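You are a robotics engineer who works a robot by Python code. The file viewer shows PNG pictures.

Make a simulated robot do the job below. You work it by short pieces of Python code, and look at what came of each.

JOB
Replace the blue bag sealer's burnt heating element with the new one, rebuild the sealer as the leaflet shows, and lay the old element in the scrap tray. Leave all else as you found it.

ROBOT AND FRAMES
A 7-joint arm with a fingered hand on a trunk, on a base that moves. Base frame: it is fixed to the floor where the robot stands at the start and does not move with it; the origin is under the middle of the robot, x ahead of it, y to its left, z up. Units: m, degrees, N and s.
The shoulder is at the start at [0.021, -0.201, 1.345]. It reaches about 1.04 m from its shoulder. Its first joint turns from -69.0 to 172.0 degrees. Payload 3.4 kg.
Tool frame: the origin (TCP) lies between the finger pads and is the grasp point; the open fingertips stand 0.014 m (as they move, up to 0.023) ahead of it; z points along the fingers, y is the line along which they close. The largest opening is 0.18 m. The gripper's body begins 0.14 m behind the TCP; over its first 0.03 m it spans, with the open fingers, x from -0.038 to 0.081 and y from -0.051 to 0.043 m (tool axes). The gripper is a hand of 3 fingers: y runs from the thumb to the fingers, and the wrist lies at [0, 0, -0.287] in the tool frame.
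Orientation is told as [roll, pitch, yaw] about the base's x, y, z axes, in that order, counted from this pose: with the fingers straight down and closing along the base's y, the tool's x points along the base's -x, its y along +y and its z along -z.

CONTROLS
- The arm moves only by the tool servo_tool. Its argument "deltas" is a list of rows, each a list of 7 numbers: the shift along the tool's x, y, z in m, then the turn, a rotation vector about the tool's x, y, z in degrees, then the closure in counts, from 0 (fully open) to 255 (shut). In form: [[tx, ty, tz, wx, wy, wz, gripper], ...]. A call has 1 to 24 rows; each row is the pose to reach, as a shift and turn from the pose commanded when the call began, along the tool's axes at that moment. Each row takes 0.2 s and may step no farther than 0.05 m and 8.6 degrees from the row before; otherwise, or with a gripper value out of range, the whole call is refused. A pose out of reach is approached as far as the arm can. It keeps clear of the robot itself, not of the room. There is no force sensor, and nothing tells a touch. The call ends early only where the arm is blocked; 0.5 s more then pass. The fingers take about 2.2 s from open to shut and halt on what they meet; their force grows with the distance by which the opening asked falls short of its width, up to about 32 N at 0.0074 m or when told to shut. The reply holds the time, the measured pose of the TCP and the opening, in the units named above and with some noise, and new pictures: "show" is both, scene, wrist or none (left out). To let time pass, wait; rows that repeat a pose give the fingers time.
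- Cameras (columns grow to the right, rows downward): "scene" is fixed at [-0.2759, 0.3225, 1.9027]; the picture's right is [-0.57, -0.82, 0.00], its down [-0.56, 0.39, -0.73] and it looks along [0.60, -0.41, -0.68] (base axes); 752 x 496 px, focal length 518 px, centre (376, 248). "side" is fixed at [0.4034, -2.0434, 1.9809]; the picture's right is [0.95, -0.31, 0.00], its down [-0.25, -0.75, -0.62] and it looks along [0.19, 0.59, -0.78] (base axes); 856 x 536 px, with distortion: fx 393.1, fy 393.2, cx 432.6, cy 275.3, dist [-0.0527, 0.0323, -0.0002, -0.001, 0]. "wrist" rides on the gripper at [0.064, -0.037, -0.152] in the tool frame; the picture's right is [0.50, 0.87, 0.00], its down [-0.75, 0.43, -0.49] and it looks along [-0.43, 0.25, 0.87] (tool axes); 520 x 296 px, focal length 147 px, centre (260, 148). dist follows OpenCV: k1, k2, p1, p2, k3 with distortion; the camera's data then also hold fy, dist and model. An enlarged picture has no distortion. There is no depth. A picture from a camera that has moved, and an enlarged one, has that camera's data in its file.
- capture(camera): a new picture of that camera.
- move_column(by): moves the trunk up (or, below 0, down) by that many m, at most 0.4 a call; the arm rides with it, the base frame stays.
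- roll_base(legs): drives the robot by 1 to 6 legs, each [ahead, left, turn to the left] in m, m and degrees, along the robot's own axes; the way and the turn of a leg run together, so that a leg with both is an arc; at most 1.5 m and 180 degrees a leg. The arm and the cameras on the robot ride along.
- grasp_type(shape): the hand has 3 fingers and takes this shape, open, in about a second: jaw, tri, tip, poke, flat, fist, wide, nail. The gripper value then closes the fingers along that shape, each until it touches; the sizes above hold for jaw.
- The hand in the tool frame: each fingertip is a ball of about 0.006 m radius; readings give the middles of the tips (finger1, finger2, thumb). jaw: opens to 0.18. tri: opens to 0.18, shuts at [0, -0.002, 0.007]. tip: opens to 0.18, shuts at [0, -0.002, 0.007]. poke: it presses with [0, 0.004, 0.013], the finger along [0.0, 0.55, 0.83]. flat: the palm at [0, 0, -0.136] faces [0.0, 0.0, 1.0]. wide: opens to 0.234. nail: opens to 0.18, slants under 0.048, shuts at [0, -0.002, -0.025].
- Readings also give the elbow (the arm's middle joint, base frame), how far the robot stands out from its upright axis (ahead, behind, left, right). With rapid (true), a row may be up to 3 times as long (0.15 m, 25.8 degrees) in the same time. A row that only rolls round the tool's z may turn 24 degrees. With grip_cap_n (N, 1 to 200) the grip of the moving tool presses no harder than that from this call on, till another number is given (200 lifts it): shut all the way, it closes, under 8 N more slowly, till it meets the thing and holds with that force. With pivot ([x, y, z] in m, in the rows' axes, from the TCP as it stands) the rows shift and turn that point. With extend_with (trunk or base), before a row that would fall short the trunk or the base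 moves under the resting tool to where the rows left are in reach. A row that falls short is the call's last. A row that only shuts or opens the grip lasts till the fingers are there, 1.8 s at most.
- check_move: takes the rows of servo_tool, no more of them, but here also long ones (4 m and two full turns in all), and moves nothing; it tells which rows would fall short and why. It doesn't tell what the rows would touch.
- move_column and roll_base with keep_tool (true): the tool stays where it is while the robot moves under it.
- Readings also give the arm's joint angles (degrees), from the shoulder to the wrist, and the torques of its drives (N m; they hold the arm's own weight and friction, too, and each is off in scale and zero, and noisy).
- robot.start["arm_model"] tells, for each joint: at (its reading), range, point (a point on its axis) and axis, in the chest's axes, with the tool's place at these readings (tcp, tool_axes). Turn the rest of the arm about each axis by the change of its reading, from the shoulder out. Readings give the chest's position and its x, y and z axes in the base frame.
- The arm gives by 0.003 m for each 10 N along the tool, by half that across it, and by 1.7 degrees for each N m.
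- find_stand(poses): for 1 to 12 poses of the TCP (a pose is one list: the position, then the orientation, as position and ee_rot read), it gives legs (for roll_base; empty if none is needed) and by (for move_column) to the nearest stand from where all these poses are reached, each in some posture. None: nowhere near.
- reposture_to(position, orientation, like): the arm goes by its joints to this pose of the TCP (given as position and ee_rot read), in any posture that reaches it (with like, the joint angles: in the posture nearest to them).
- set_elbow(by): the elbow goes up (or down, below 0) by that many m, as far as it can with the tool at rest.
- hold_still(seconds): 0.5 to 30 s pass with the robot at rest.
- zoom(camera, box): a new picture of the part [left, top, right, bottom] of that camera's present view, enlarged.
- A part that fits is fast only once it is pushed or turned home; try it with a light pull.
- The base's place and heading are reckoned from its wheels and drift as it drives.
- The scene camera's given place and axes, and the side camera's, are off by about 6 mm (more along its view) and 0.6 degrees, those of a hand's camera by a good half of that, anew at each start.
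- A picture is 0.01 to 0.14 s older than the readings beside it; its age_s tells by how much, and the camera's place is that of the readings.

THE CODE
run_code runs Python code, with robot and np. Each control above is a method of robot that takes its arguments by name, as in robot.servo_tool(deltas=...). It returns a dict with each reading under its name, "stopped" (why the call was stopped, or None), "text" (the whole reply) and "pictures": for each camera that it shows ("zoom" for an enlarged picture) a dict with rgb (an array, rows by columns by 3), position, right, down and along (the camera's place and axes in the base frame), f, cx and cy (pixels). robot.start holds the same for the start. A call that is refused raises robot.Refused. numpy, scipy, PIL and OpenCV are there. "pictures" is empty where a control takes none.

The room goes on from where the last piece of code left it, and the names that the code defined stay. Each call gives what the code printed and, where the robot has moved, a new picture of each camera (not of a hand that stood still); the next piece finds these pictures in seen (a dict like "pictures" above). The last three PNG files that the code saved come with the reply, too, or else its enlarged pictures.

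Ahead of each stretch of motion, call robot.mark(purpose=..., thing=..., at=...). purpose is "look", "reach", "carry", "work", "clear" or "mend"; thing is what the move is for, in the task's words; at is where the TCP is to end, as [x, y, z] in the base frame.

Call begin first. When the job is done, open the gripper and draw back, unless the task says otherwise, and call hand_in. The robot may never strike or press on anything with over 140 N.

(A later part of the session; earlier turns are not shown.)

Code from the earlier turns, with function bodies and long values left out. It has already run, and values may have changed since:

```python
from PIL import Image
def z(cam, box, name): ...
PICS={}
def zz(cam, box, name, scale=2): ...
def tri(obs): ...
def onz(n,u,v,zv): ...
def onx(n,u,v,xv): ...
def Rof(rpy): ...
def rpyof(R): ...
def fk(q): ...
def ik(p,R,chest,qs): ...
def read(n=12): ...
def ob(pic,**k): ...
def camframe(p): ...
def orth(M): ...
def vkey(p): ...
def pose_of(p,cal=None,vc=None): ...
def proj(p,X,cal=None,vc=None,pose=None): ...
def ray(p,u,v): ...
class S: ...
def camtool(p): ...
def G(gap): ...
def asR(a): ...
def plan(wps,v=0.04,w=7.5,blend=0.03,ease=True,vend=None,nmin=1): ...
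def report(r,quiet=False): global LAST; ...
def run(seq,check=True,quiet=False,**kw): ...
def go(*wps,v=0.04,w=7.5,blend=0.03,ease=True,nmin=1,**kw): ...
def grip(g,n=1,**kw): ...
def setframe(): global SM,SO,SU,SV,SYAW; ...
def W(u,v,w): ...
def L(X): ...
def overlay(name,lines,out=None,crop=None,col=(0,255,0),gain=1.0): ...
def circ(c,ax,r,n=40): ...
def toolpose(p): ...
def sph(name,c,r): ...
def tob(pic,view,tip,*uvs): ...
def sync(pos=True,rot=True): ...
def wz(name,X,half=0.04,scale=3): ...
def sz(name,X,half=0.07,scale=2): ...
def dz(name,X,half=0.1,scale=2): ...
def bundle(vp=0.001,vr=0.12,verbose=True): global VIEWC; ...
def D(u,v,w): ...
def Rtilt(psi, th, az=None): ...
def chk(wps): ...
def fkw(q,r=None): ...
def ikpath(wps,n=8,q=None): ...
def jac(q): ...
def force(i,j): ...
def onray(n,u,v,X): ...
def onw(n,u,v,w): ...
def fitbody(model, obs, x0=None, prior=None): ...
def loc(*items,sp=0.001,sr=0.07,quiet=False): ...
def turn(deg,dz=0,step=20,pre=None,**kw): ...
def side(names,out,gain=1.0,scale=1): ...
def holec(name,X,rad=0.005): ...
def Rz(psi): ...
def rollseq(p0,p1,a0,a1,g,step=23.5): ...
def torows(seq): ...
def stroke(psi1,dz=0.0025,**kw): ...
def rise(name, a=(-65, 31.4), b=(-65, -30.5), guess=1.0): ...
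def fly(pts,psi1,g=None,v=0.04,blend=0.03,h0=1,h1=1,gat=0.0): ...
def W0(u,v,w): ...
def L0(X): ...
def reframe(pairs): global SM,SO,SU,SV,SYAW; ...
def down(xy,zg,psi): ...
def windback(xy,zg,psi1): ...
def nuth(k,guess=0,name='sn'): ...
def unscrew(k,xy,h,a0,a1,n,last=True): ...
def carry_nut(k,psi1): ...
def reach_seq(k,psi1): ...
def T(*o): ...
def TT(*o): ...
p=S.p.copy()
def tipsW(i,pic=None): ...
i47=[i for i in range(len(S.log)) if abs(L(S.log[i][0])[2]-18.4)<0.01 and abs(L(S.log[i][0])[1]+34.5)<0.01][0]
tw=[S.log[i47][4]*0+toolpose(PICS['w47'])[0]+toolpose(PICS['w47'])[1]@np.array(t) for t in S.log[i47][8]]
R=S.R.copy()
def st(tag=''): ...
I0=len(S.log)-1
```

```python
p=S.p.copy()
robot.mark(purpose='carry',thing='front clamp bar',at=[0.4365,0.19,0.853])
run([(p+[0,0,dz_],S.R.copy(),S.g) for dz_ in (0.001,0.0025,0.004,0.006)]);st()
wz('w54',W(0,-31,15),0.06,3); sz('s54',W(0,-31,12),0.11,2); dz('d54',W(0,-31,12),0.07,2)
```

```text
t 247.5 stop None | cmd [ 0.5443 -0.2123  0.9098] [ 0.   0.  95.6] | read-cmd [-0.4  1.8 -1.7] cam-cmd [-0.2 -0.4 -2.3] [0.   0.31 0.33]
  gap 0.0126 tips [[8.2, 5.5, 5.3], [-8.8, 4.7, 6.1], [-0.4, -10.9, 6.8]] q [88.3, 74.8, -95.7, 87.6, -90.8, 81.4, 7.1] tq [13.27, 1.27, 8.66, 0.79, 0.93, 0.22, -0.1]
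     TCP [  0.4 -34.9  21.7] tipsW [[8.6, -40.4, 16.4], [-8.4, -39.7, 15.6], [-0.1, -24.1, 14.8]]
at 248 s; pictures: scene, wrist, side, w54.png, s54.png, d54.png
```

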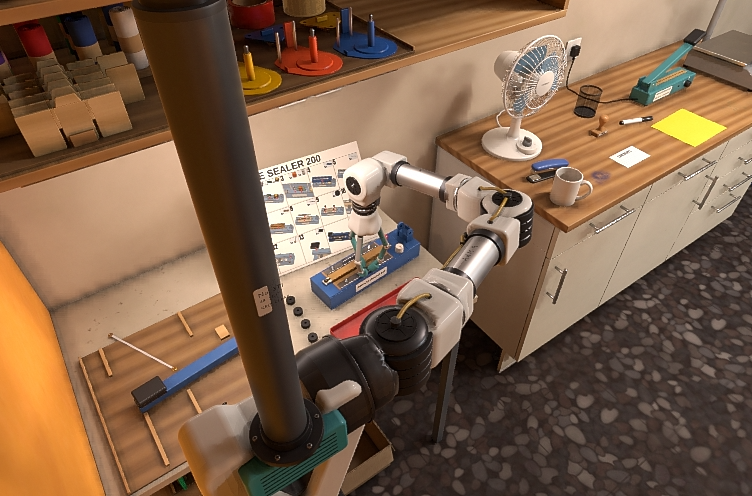

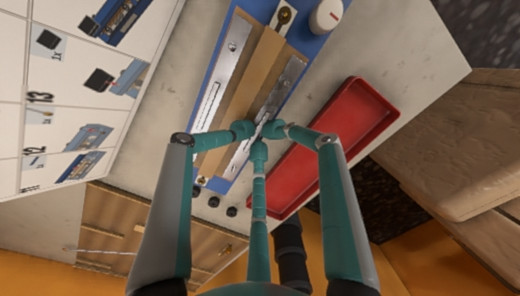

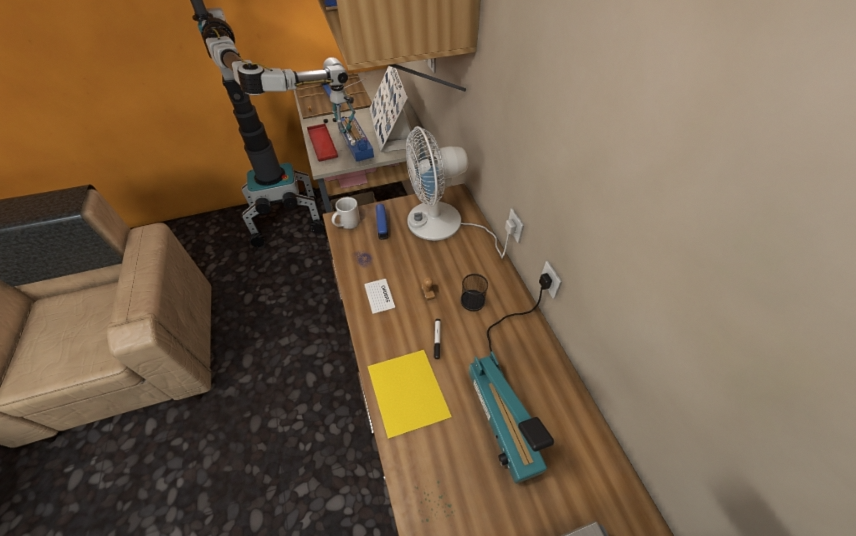

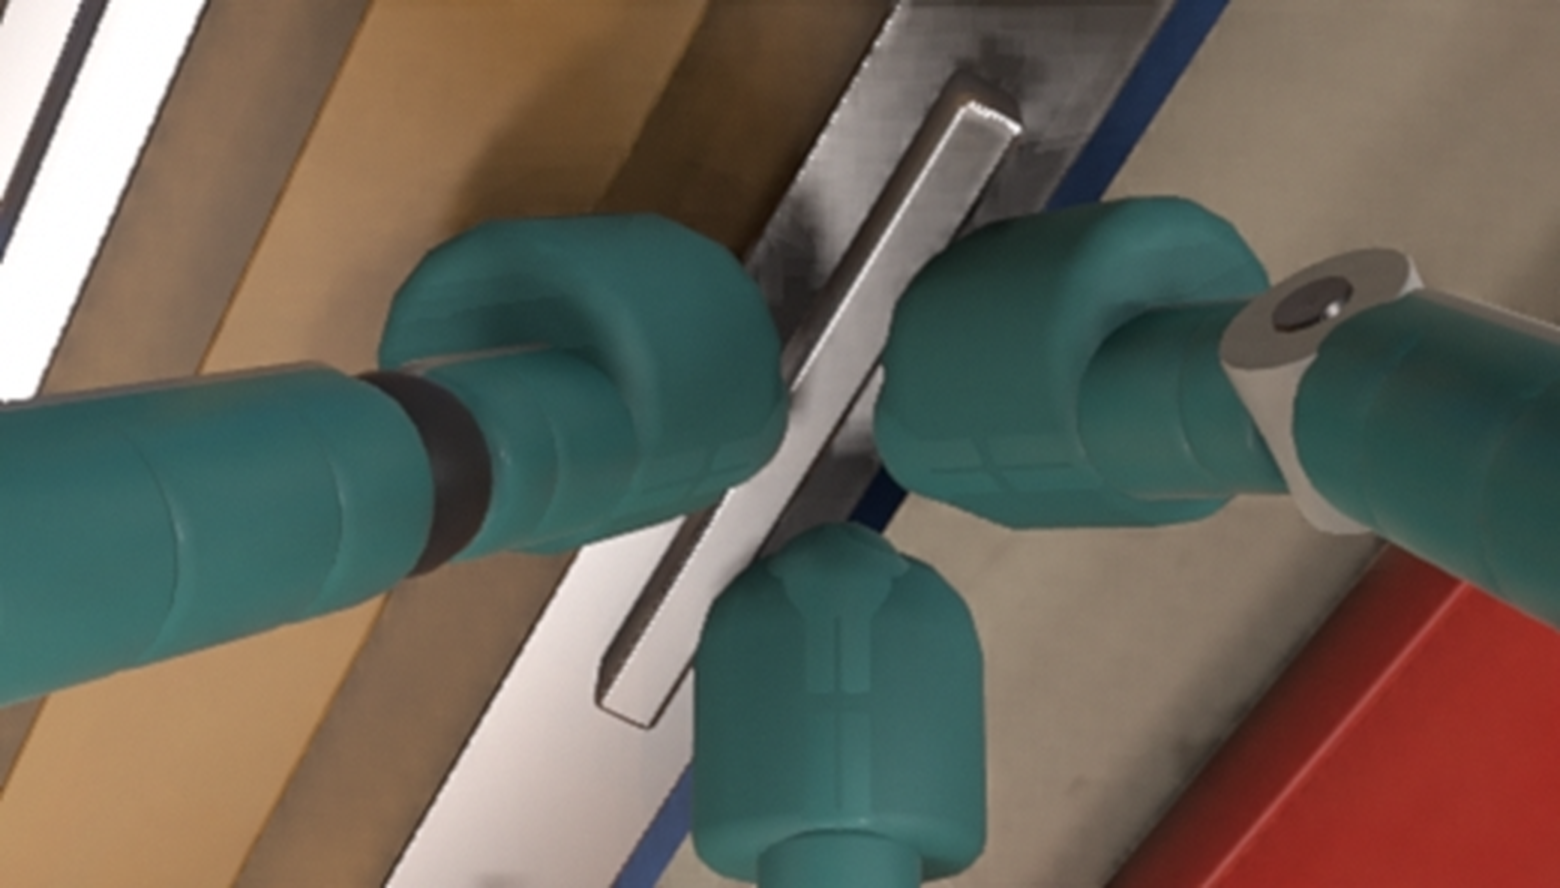

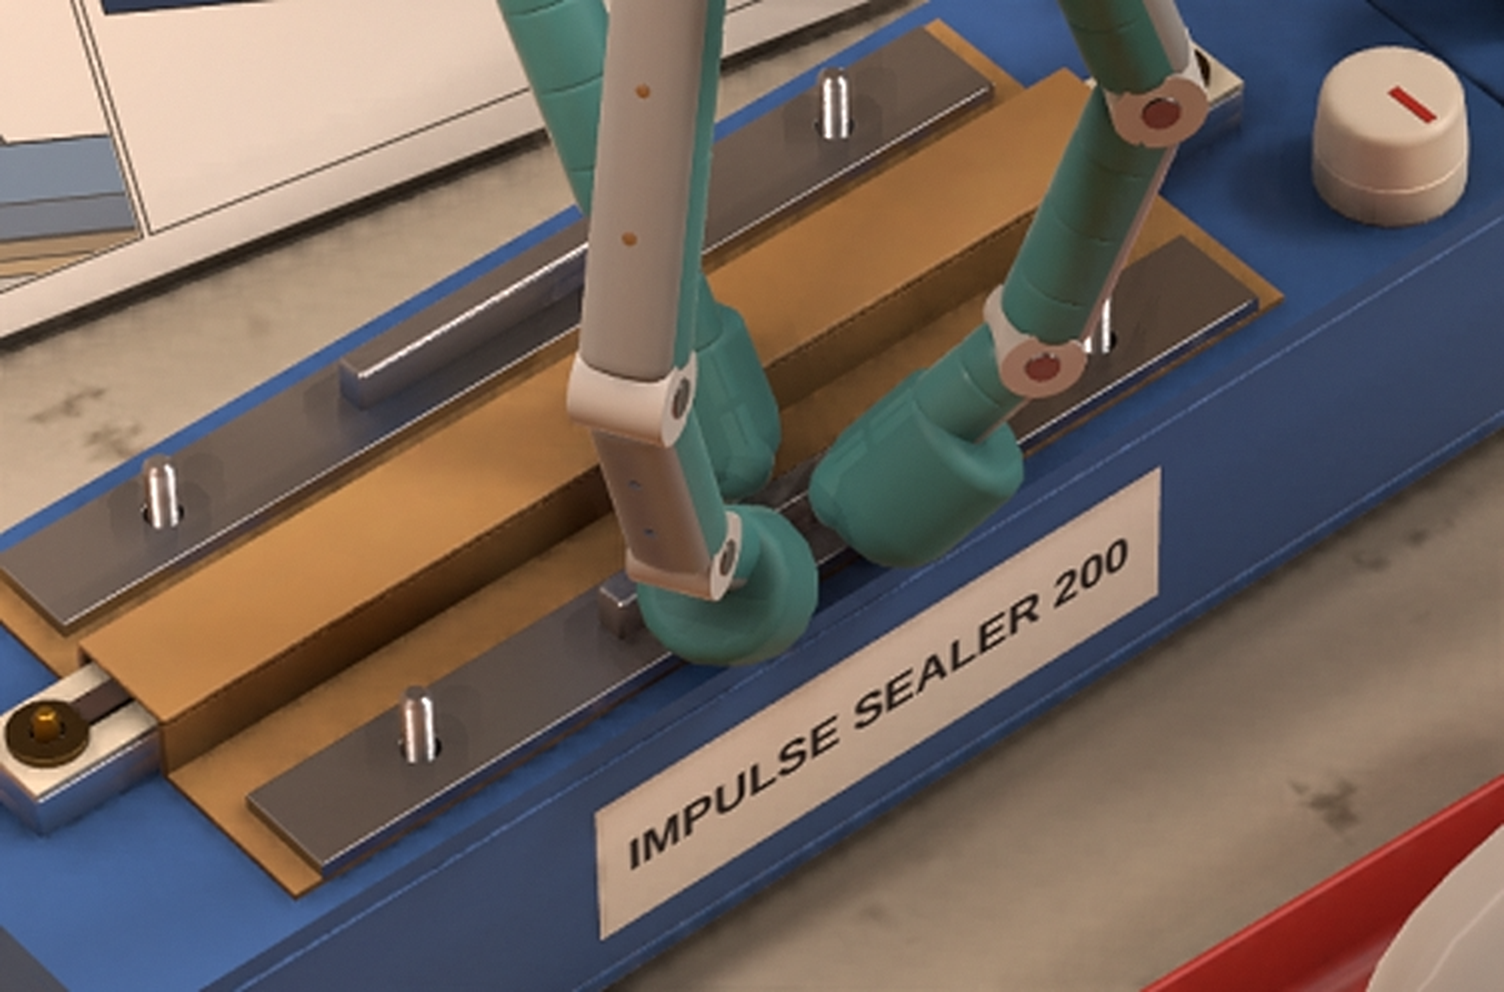

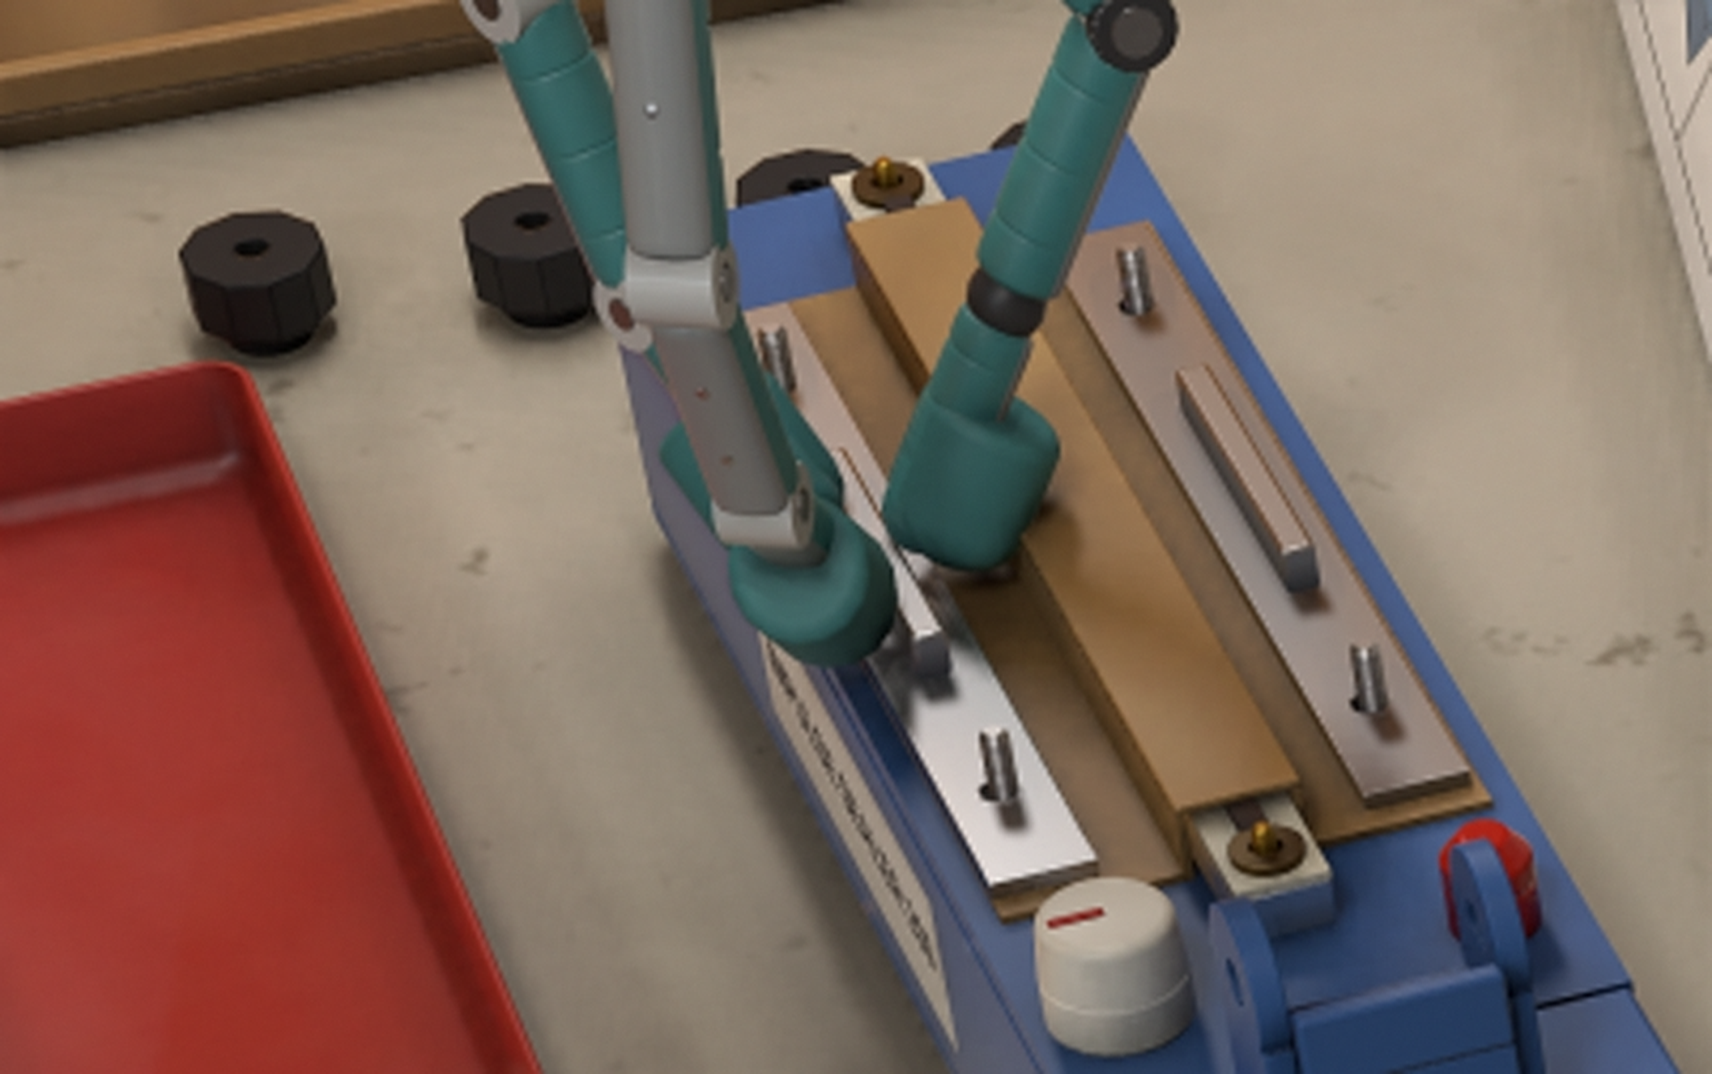

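```python
def rib(v0,dv=0,w0=4.7,w1=12.9):
    c=[W(u,v0+dv+s*3,w1) for u,s in ((-30,-1),(30,-1),(30,1),(-30,1),(-30,-1))]
    return [np.array(c)]
def tipov(i,pic,out,crop=None,extra=[]):
    wp=pic.replace('s','w').replace('d','w');tp,tR=toolpose(PICS[wp]);tw=[tp+tR@np.array(t) for t in S.log[i][8]]
    overlay(pic,[sph(pic,t,0.006) for t in tw]+tw+extra,out,gain=1.7,crop=crop)
    return [L(t).round(1).tolist() for t in tw]
loc(('w51',{(29.5,-28.3-.9,12.9):(968,126),(29.5,-33.4-.9,12.9):(1024,154),(-29.6,-28.3-.9,12.9):(589,739),(-29.6,-33.4-.9,12.9):(646,766)}))
print(tipov(76,'w51','o1',extra=rib(-31.7)));tipov(76,'d51','o2',crop=(600,300,1150,750),extra=rib(-31.7));tipov(76,'s51','o3',crop=(400,150,1350,850),extra=rib(-31.7))
im=Image.open('o2.png');im.resize((im.width*2,im.height*2),Image.LANCZOS).save('o2.png')
tp,tR=toolpose(PICS['w47'])
print('jaw: thumb DIP',TT(('d47',1028,322),('w47',380,460)),'f1 DIP pin',TT(('s47',1298,315),('w47',1372,273)),'thumb PIP',TT(('d47',1150,47),('d47',1150,47.1)) if 0 else '')
```

```text
tool [ -0.4 -35.1  19.2] [ 0.02 -0.13 95.93] act-cmd [-0.4 -0.4 -4.8] corr [-0.2 -0.3  0.8] res [-2. -3.  3.  4.  0.  0. -1. -0.]
[[4.4, -39.4, 13.1], [-6.1, -38.6, 13.2], [-0.0, -26.7, 12.8]]
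jaw: thumb DIP (array([  2.4, -32.5, -27.5]), 0.9) f1 DIP pin (array([ 38.7,  20.3, -11.2]), 0.7) thumb PIP
at 248 s; pictures: o1.png, o3.png, o2.png
```

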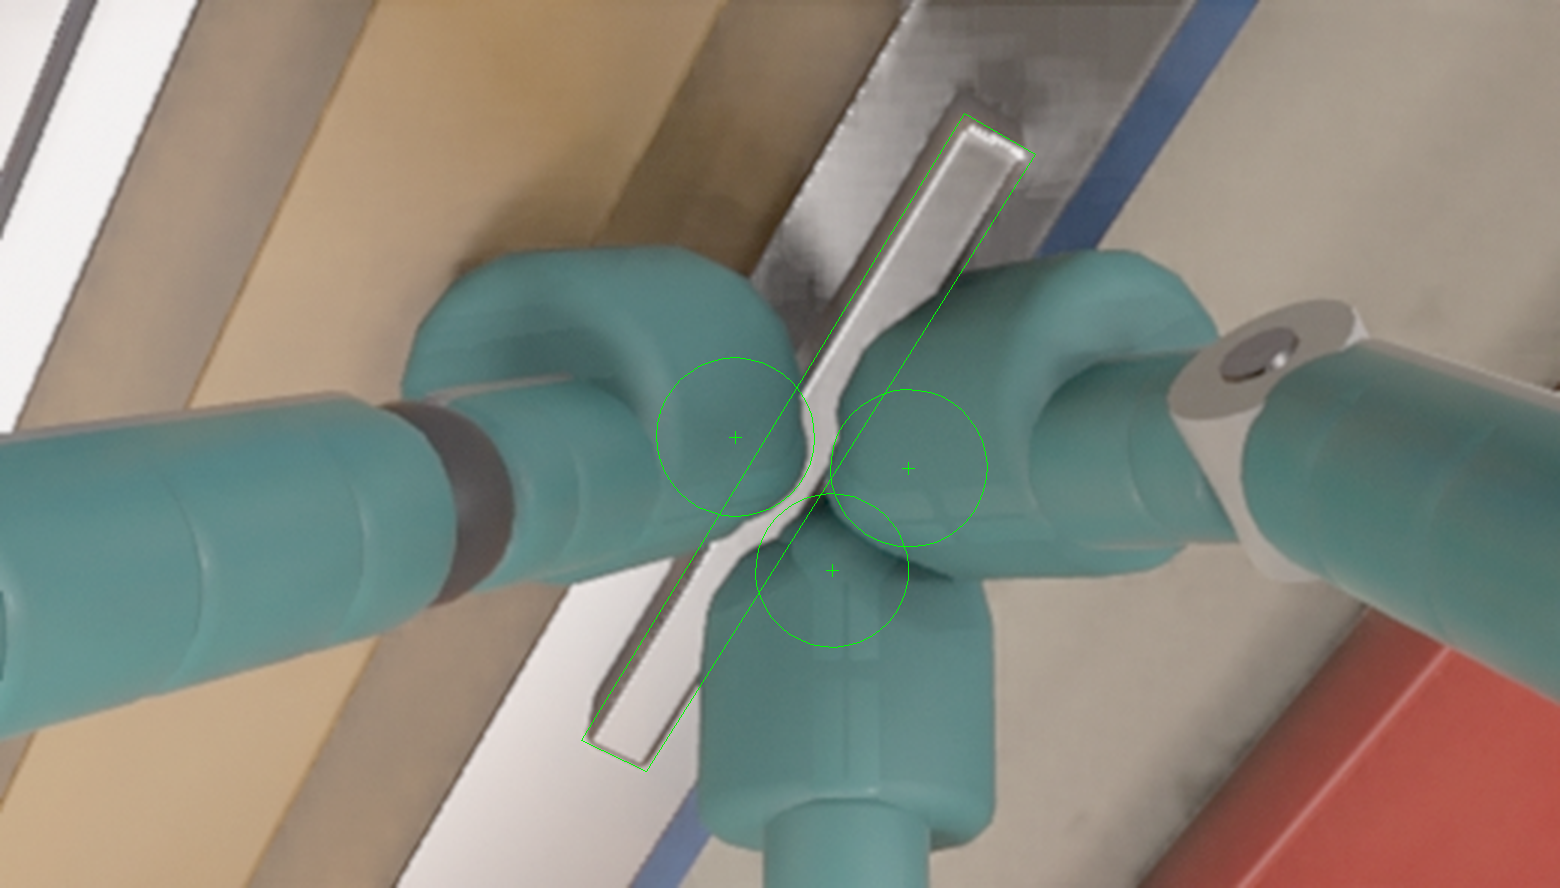

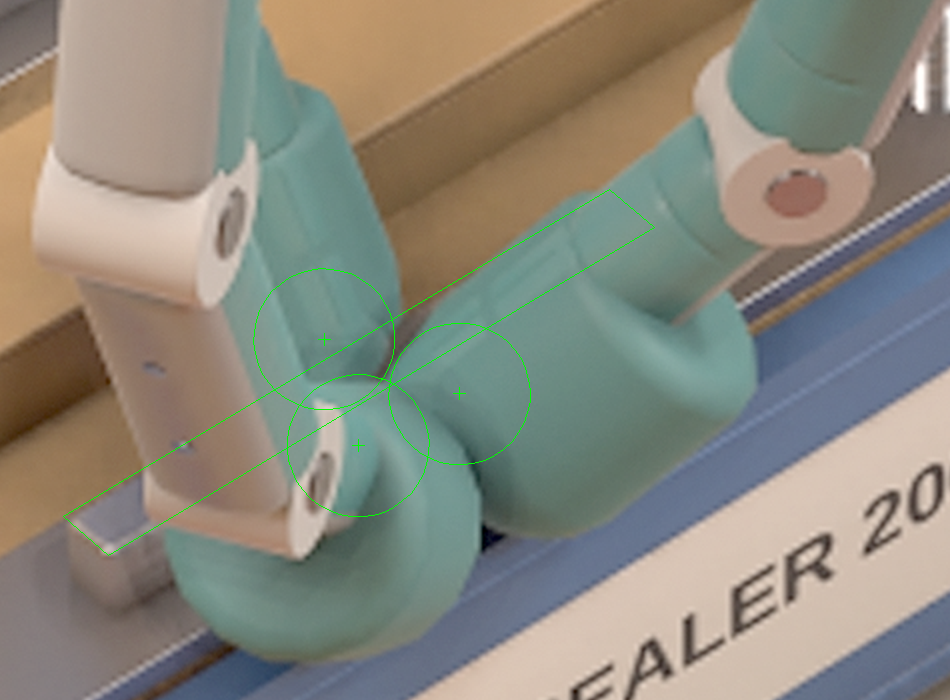

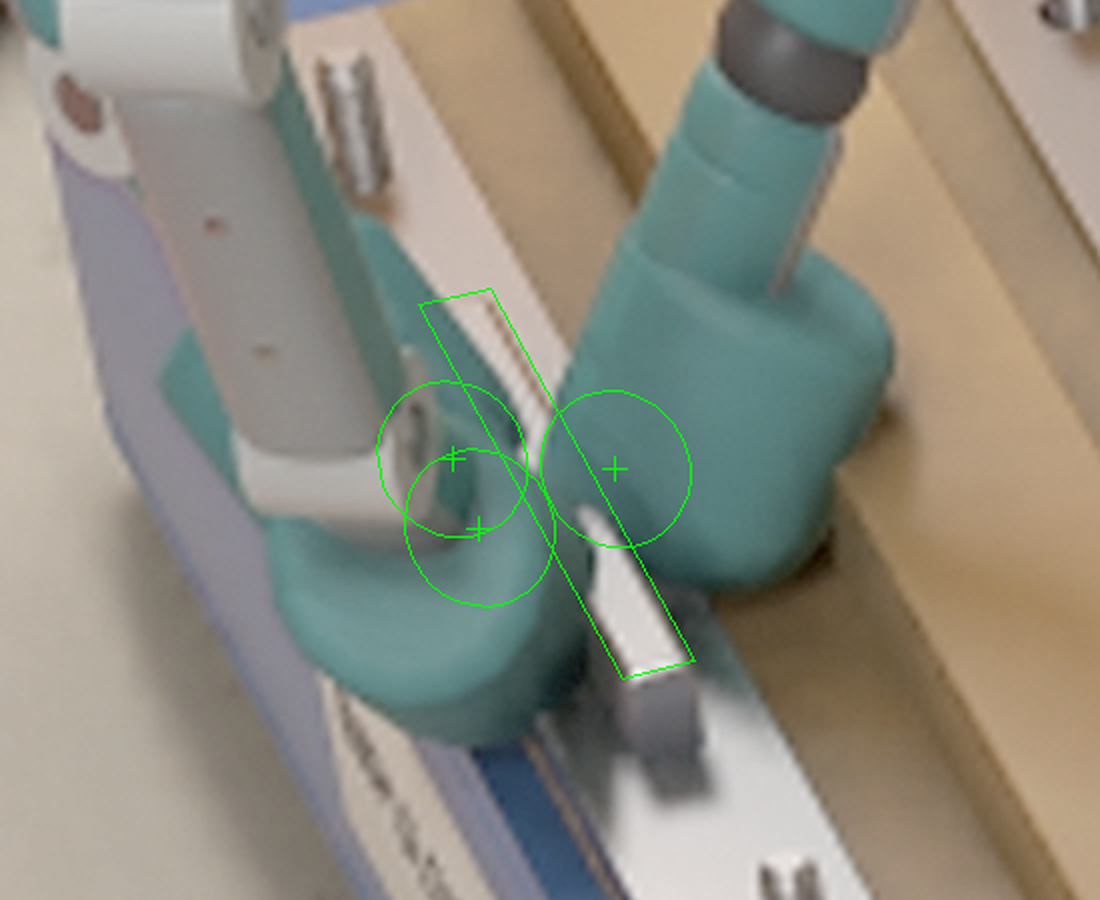

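```python
for a,b in ((69,70),(75,76),(69,76),(75,77),(69,75),(69,78),(69,79),(69,80),(69,81),(73,69),(73,74)):
    print(a,b,*force(a,b))
J=jac(S.log[76][6]);print((SM.T@J[:3]).round(2))
for i in range(69,len(S.log)): print(i,S.log[i][7],(L(S.log[i][4])-L(S.log[i][0])).round(1),(L(S.log[i][2])-L(S.log[i][0])).round(1))
```

```text
69 70 [-0.6 -1.7 -9.4] [-0.02 -0.54  0.11 -0.15 -0.02  0.07  0.04]
75 76 [-0.2 -2.4 -8. ] [ 0.18 -1.28 -0.12 -0.42 -0.01  0.16 -0.04]
69 76 [-0.1 -2.6 -9.3] [ 0.19 -1.27 -0.05 -0.28 -0.06  0.16 -0.02]
75 77 [ 0.4 -1.6 -0.8] [ 0.03 -0.71 -0.18 -0.57  0.11  0.08 -0.06]
69 75 [ 0.2 -0.2 -1.3] [ 0.    0.02  0.07  0.14 -0.05  0.    0.02]
69 78 [-0.5  0.8 -5. ] [-0.09 -0.86  0.08 -0.46  0.05  0.11  0.03]
69 79 [ 0.1 -0.4 -1.9] [ 0.2  -0.04 -0.19  0.09 -0.03  0.    0.04]
69 80 [-0.1 -0.5 -3.1] [ 0.14 -0.43 -0.14 -0.13 -0.01  0.05  0.04]
69 81 [-0.  -0.9 -1.6] [ 0.03 -0.86 -0.05 -0.42  0.04  0.11 -0.03]
73 69 [0.3 0.1 0.8] [-0.15  1.41 -0.03  0.4   0.05 -0.18 -0.01]
73 74 [ 0.2 -0.2  0.9] [ 0.1   0.25 -0.14  0.06  0.01 -0.03 -0.01]
[[ 0.03  0.46 -0.05 -0.4  -0.28  0.04 -0.  ]
 [ 0.36 -0.3   0.35 -0.08 -0.03 -0.28  0.  ]
 [ 0.47  0.01  0.38  0.01  0.06 -0.   -0.  ]]
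69 [14.29, 1.9, 9.62, 1.14, 0.96, -0.14, -0.07] [-0.4  0.2 -0.2] [-1.6 -0.  -0.3]
70 [9.29, 1.34, 5.59, 1.23, 0.54, 0.39, -0.03] [-1.1  0.5  4. ] [-1.9  2.   3.7]
71 [14.58, -0.36, 9.82, 0.96, 0.99, 0.16, -0.09] [ 0.5  1.  -1. ] [-2.1  0.5 -0.2]
72 [14.05, 0.04, 9.52, 0.86, 0.94, 0.07, -0.06] [ 0.3  1.1 -0.9] [-2.2  0.6 -0.1]
73 [14.03, 0.37, 9.33, 0.86, 0.95, 0.07, -0.06] [ 0.7  0.6 -0.2] [-2.1  0.6 -1.2]
74 [14.5, 0.74, 9.48, 0.88, 0.98, 0.09, -0.07] [ 0.7  0.6 -0.1] [-2.1  0.6 -1.1]
75 [13.63, 2.04, 9.12, 1.22, 0.79, -0.07, -0.05] [0.2 1.  0.1] [-2.1  1.2  0.8]
76 [9.25, 1.24, 5.13, 1.01, 0.39, 0.76, -0.09] [-0.6  0.8  1.4] [-3.8  1.   0. ]
77 [12.72, 2.0, 8.04, 0.61, 0.77, 0.49, -0.11] [ 0.1  0.6 -0.4] [-1.6  0.7 -0.5]
78 [12.16, 0.48, 8.11, 0.79, 0.82, -0.28, -0.04] [-0.4 -1.   0.5] [-2.5 -0.2  1.5]
79 [13.46, 1.99, 8.55, 1.21, 0.79, -0.02, -0.03] [-1.9  0.9 -1.1] [-2.1  0.5 -1.1]
80 [12.81, 1.52, 8.13, 1.05, 0.79, 0.04, -0.03] [-1.7  1.1 -1. ] [-1.9  0.7 -1.1]
81 [13.27, 1.27, 8.66, 0.79, 0.93, 0.22, -0.1] [ 0.4 -0.2 -2.3] [-1.8 -0.2 -1.7]
at 248 s; pictures: none, as the robot has not moved
```

```python
robot.mark(purpose='mend',thing='front clamp bar',at=[float(x) for x in W(0,-35.3,16.5)])
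R=S.R.copy()
run([(W(0,-35.3,24),R,G(0.019)),(W(0,-35.3,21),R,G(0.019)),(W(0,-35.3,19.0),R,G(0.019))],grip_cap_n=3);st('open');I0=len(S.log)-1
grip(255);st('shut');print(force(69,-1)[0])
wz('w55',W(0,-31,10),0.05,3)
run([(W(0,-35.3,17.7),R,255),(W(0,-35.3,16.5),R,255)]);st('pressed');print(force(69,-1)[0])
wz('w56',W(0,-31,10),0.05,3); dz('d56',W(0,-31,12),0.07,2)
```

```text
t 249.4 stop None | cmd [ 0.5437 -0.2123  0.9048] [ 0.   0.  95.6] | read-cmd [ 0.5  0.7 -2.3] cam-cmd [-0.1 -0.4 -0.4] [0.17 0.23 0.29]
  gap 0.0191 tips [[13.4, 8.5, 7.8], [-12.4, 8.1, 6.5], [0.8, -15.6, 7.1]] q [87.8, 74.8, -95.7, 87.6, -90.9, 80.8, 7.1] tq [14.59, 1.1, 9.6, 0.61, 0.97, 0.12, -0.05]
    open TCP [  0.4 -35.4  18.6] tipsW [[13.8, -43.9, 10.8], [-12.0, -43.6, 12.2], [1.1, -19.9, 11.4]]
t 250.3 stop None | cmd [ 0.5437 -0.2123  0.9048] [ 0.   0.  95.6] | read-cmd [0.4 1.8 0.2] cam-cmd [ 1.4 -0.6 -0.8] [0.16 0.25 0.31]
  gap 0.0085 tips [[7.2, 6.1, 7.5], [-11.4, 6.9, 7.6], [-0.4, -12.8, 8.2]] q [87.9, 74.7, -95.7, 87.5, -90.9, 81.0, 7.1] tq [13.79, 1.75, 8.96, 1.12, 0.9, -0.02, -0.05]
    shut TCP [  0.8 -34.   18.2] tipsW [[8.0, -40.1, 10.7], [-10.6, -41.0, 10.7], [0.3, -21.2, 9.9]]
[-0.  -0.3 -1.1]
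t 251.2 stop None | cmd [ 0.5437 -0.2123  0.9023] [ 0.   0.  95.6] | read-cmd [1.1 1.7 4.7] cam-cmd [0.7 0.3 4.5] [0.04 0.01 0.19]
  gap 0.0073 tips [[2.4, 3.0, 6.1], [-7.4, 4.5, 5.8], [-0.7, -7.0, 5.1]] q [88.0, 74.8, -95.6, 87.6, -90.8, 80.9, 7.0] tq [9.43, 1.3, 5.5, 1.22, 0.32, -0.17, -0.1]
    pressed TCP [ -0.2 -34.6  21. ] tipsW [[2.2, -37.6, 14.9], [-7.6, -39.1, 15.2], [-0.9, -27.6, 15.9]]
[ -0.3   0.2 -10.8]
at 251 s; pictures: scene, wrist, side, w55.png, w56.png, d56.png
```

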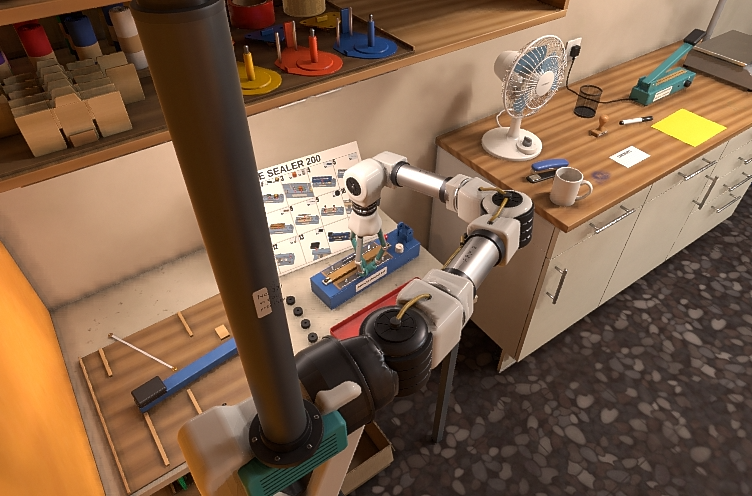

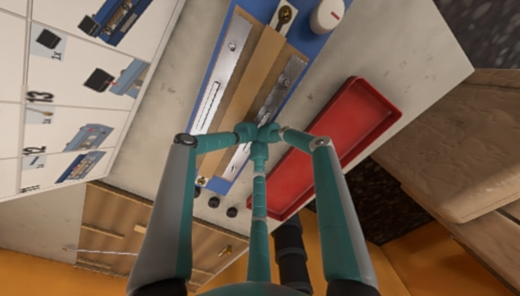

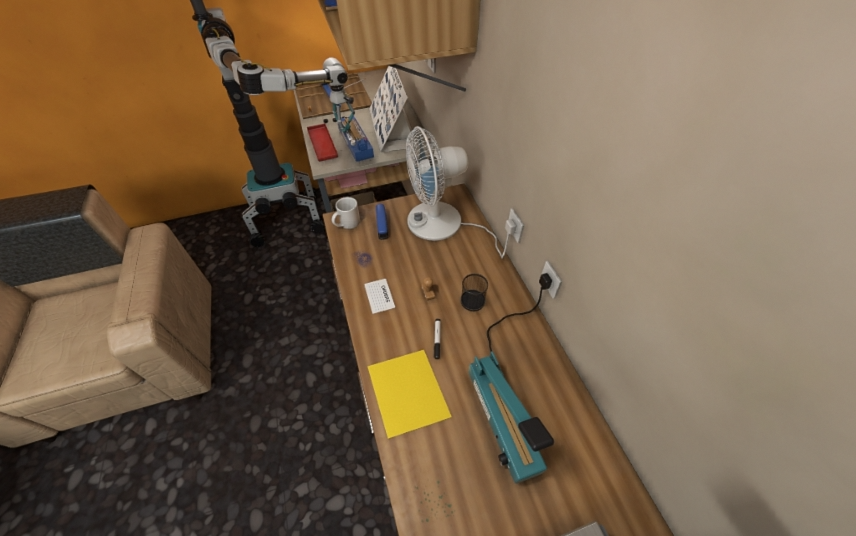

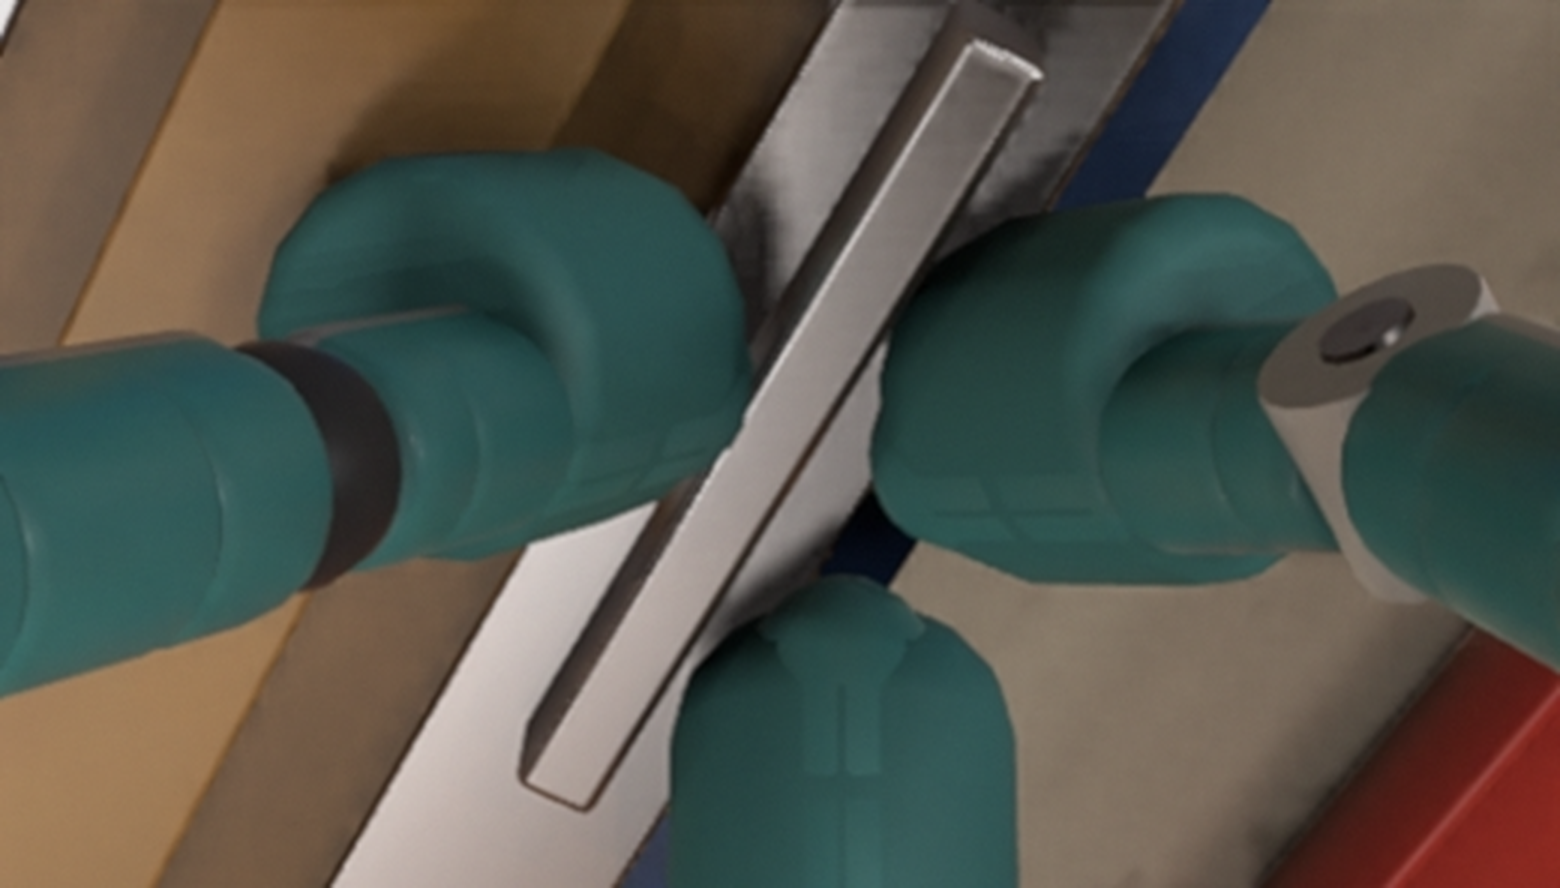

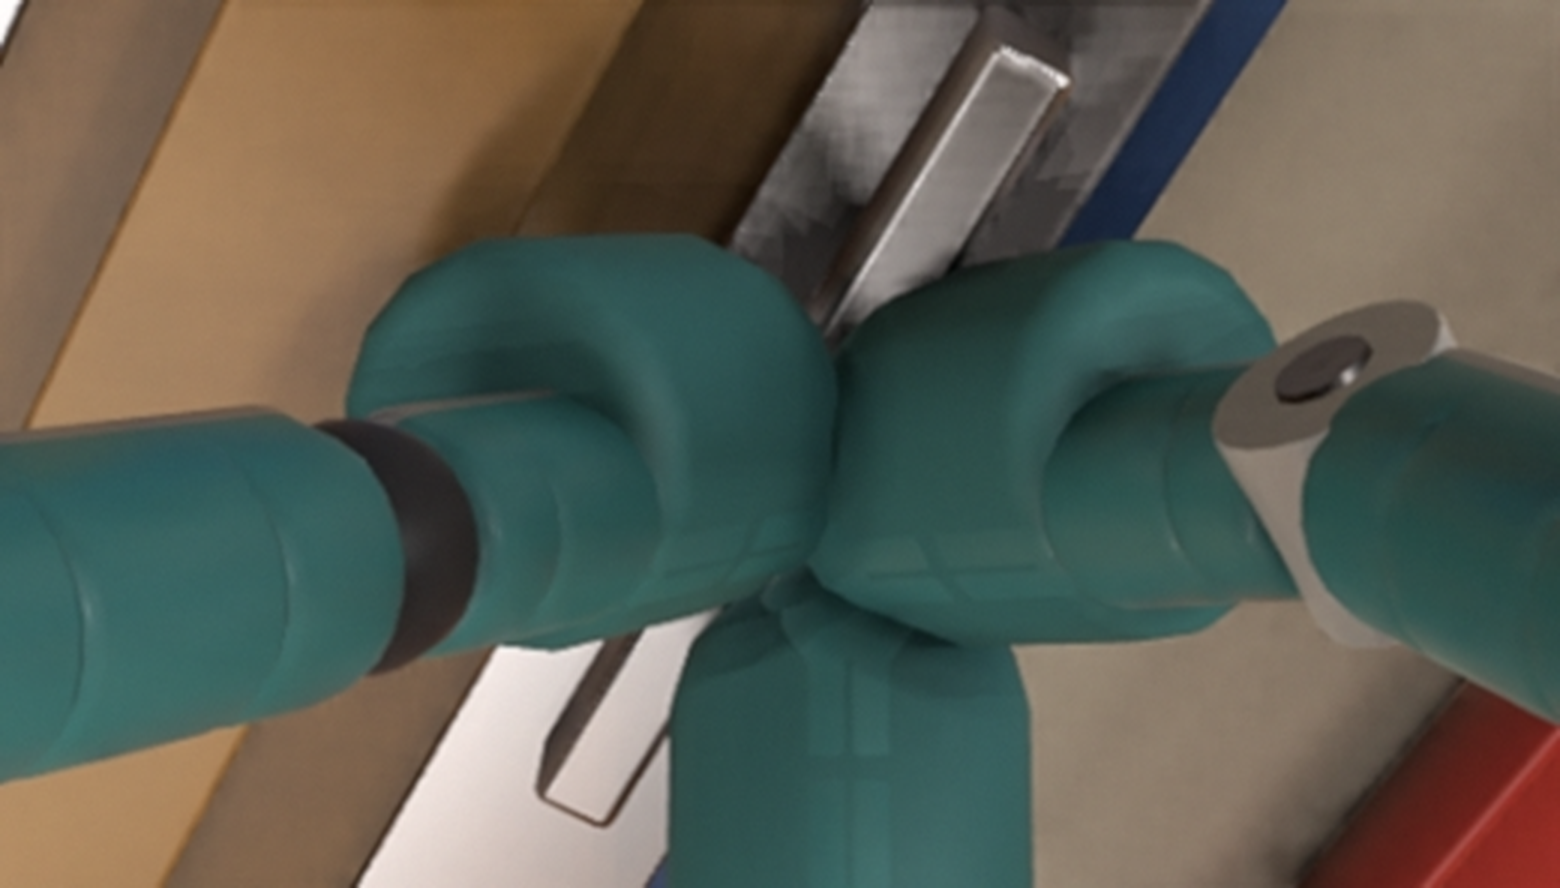

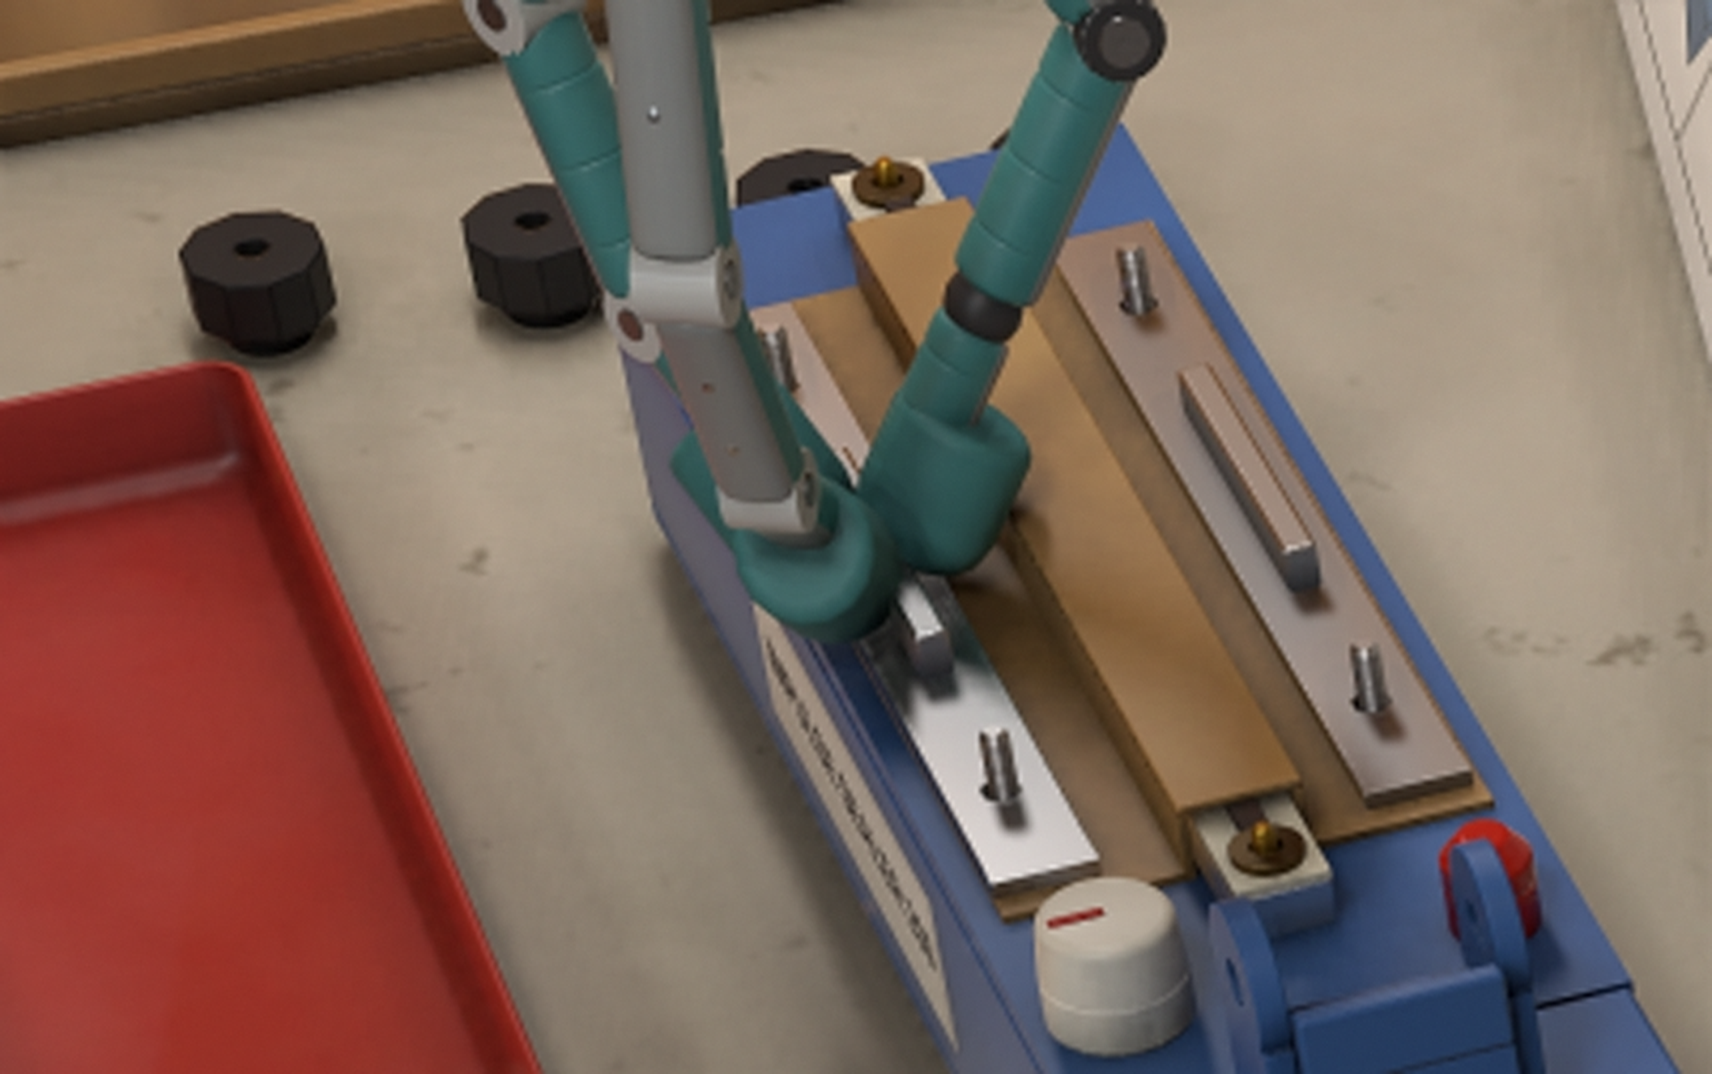

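```python
def inhand(pic,pts,w):
    tp,tR=toolpose(PICS[pic]);return [((onz(pic,u,v,SO[2]+w/1000)-tp)@tR*1000).round(1).tolist() for u,v in pts]
print('w55 rib corners in tool frame',inhand('w55',[(975,42),(1043,76),(520,778),(589,811)],12.9),np.array(S.log[83][8])*1000)
print('w53',inhand('w53',[(957,69),(1023,102),(500,803),(569,835)],12.9),np.array(S.log[80][8])*1000)
print('w56',inhand('w56',[(1001,46),(1070,82),(538,793),(607,825)],12.9),np.array(S.log[84][8])*1000)
tipov(83,'w55','o1');tipov(80,'w53','o2')
```

```text
w55 rib corners in tool frame [[29.1, -7.3, 5.1], [29.3, -2.8, 5.1], [-29.3, -8.1, 5.3], [-29.3, -2.9, 5.3]] [[  7.2   6.1   7.5]
 [-11.4   6.9   7.6]
 [ -0.4 -12.8   8.2]]
w53 [[29.5, -6.8, 4.0], [29.7, -2.4, 4.0], [-29.1, -7.7, 4.1], [-29.1, -2.5, 4.1]] [[  6.9   3.9   5.4]
 [ -8.3   7.2   6.3]
 [  0.4 -13.    6.8]]
w56 [[29.8, -6.2, 8.1], [29.9, -1.6, 8.1], [-28.6, -7.0, 8.1], [-28.6, -1.8, 8.1]] [[ 2.4  3.   6.1]
 [-7.4  4.5  5.8]
 [-0.7 -7.   5.1]]
at 251 s; pictures: o1.png, o2.png
```

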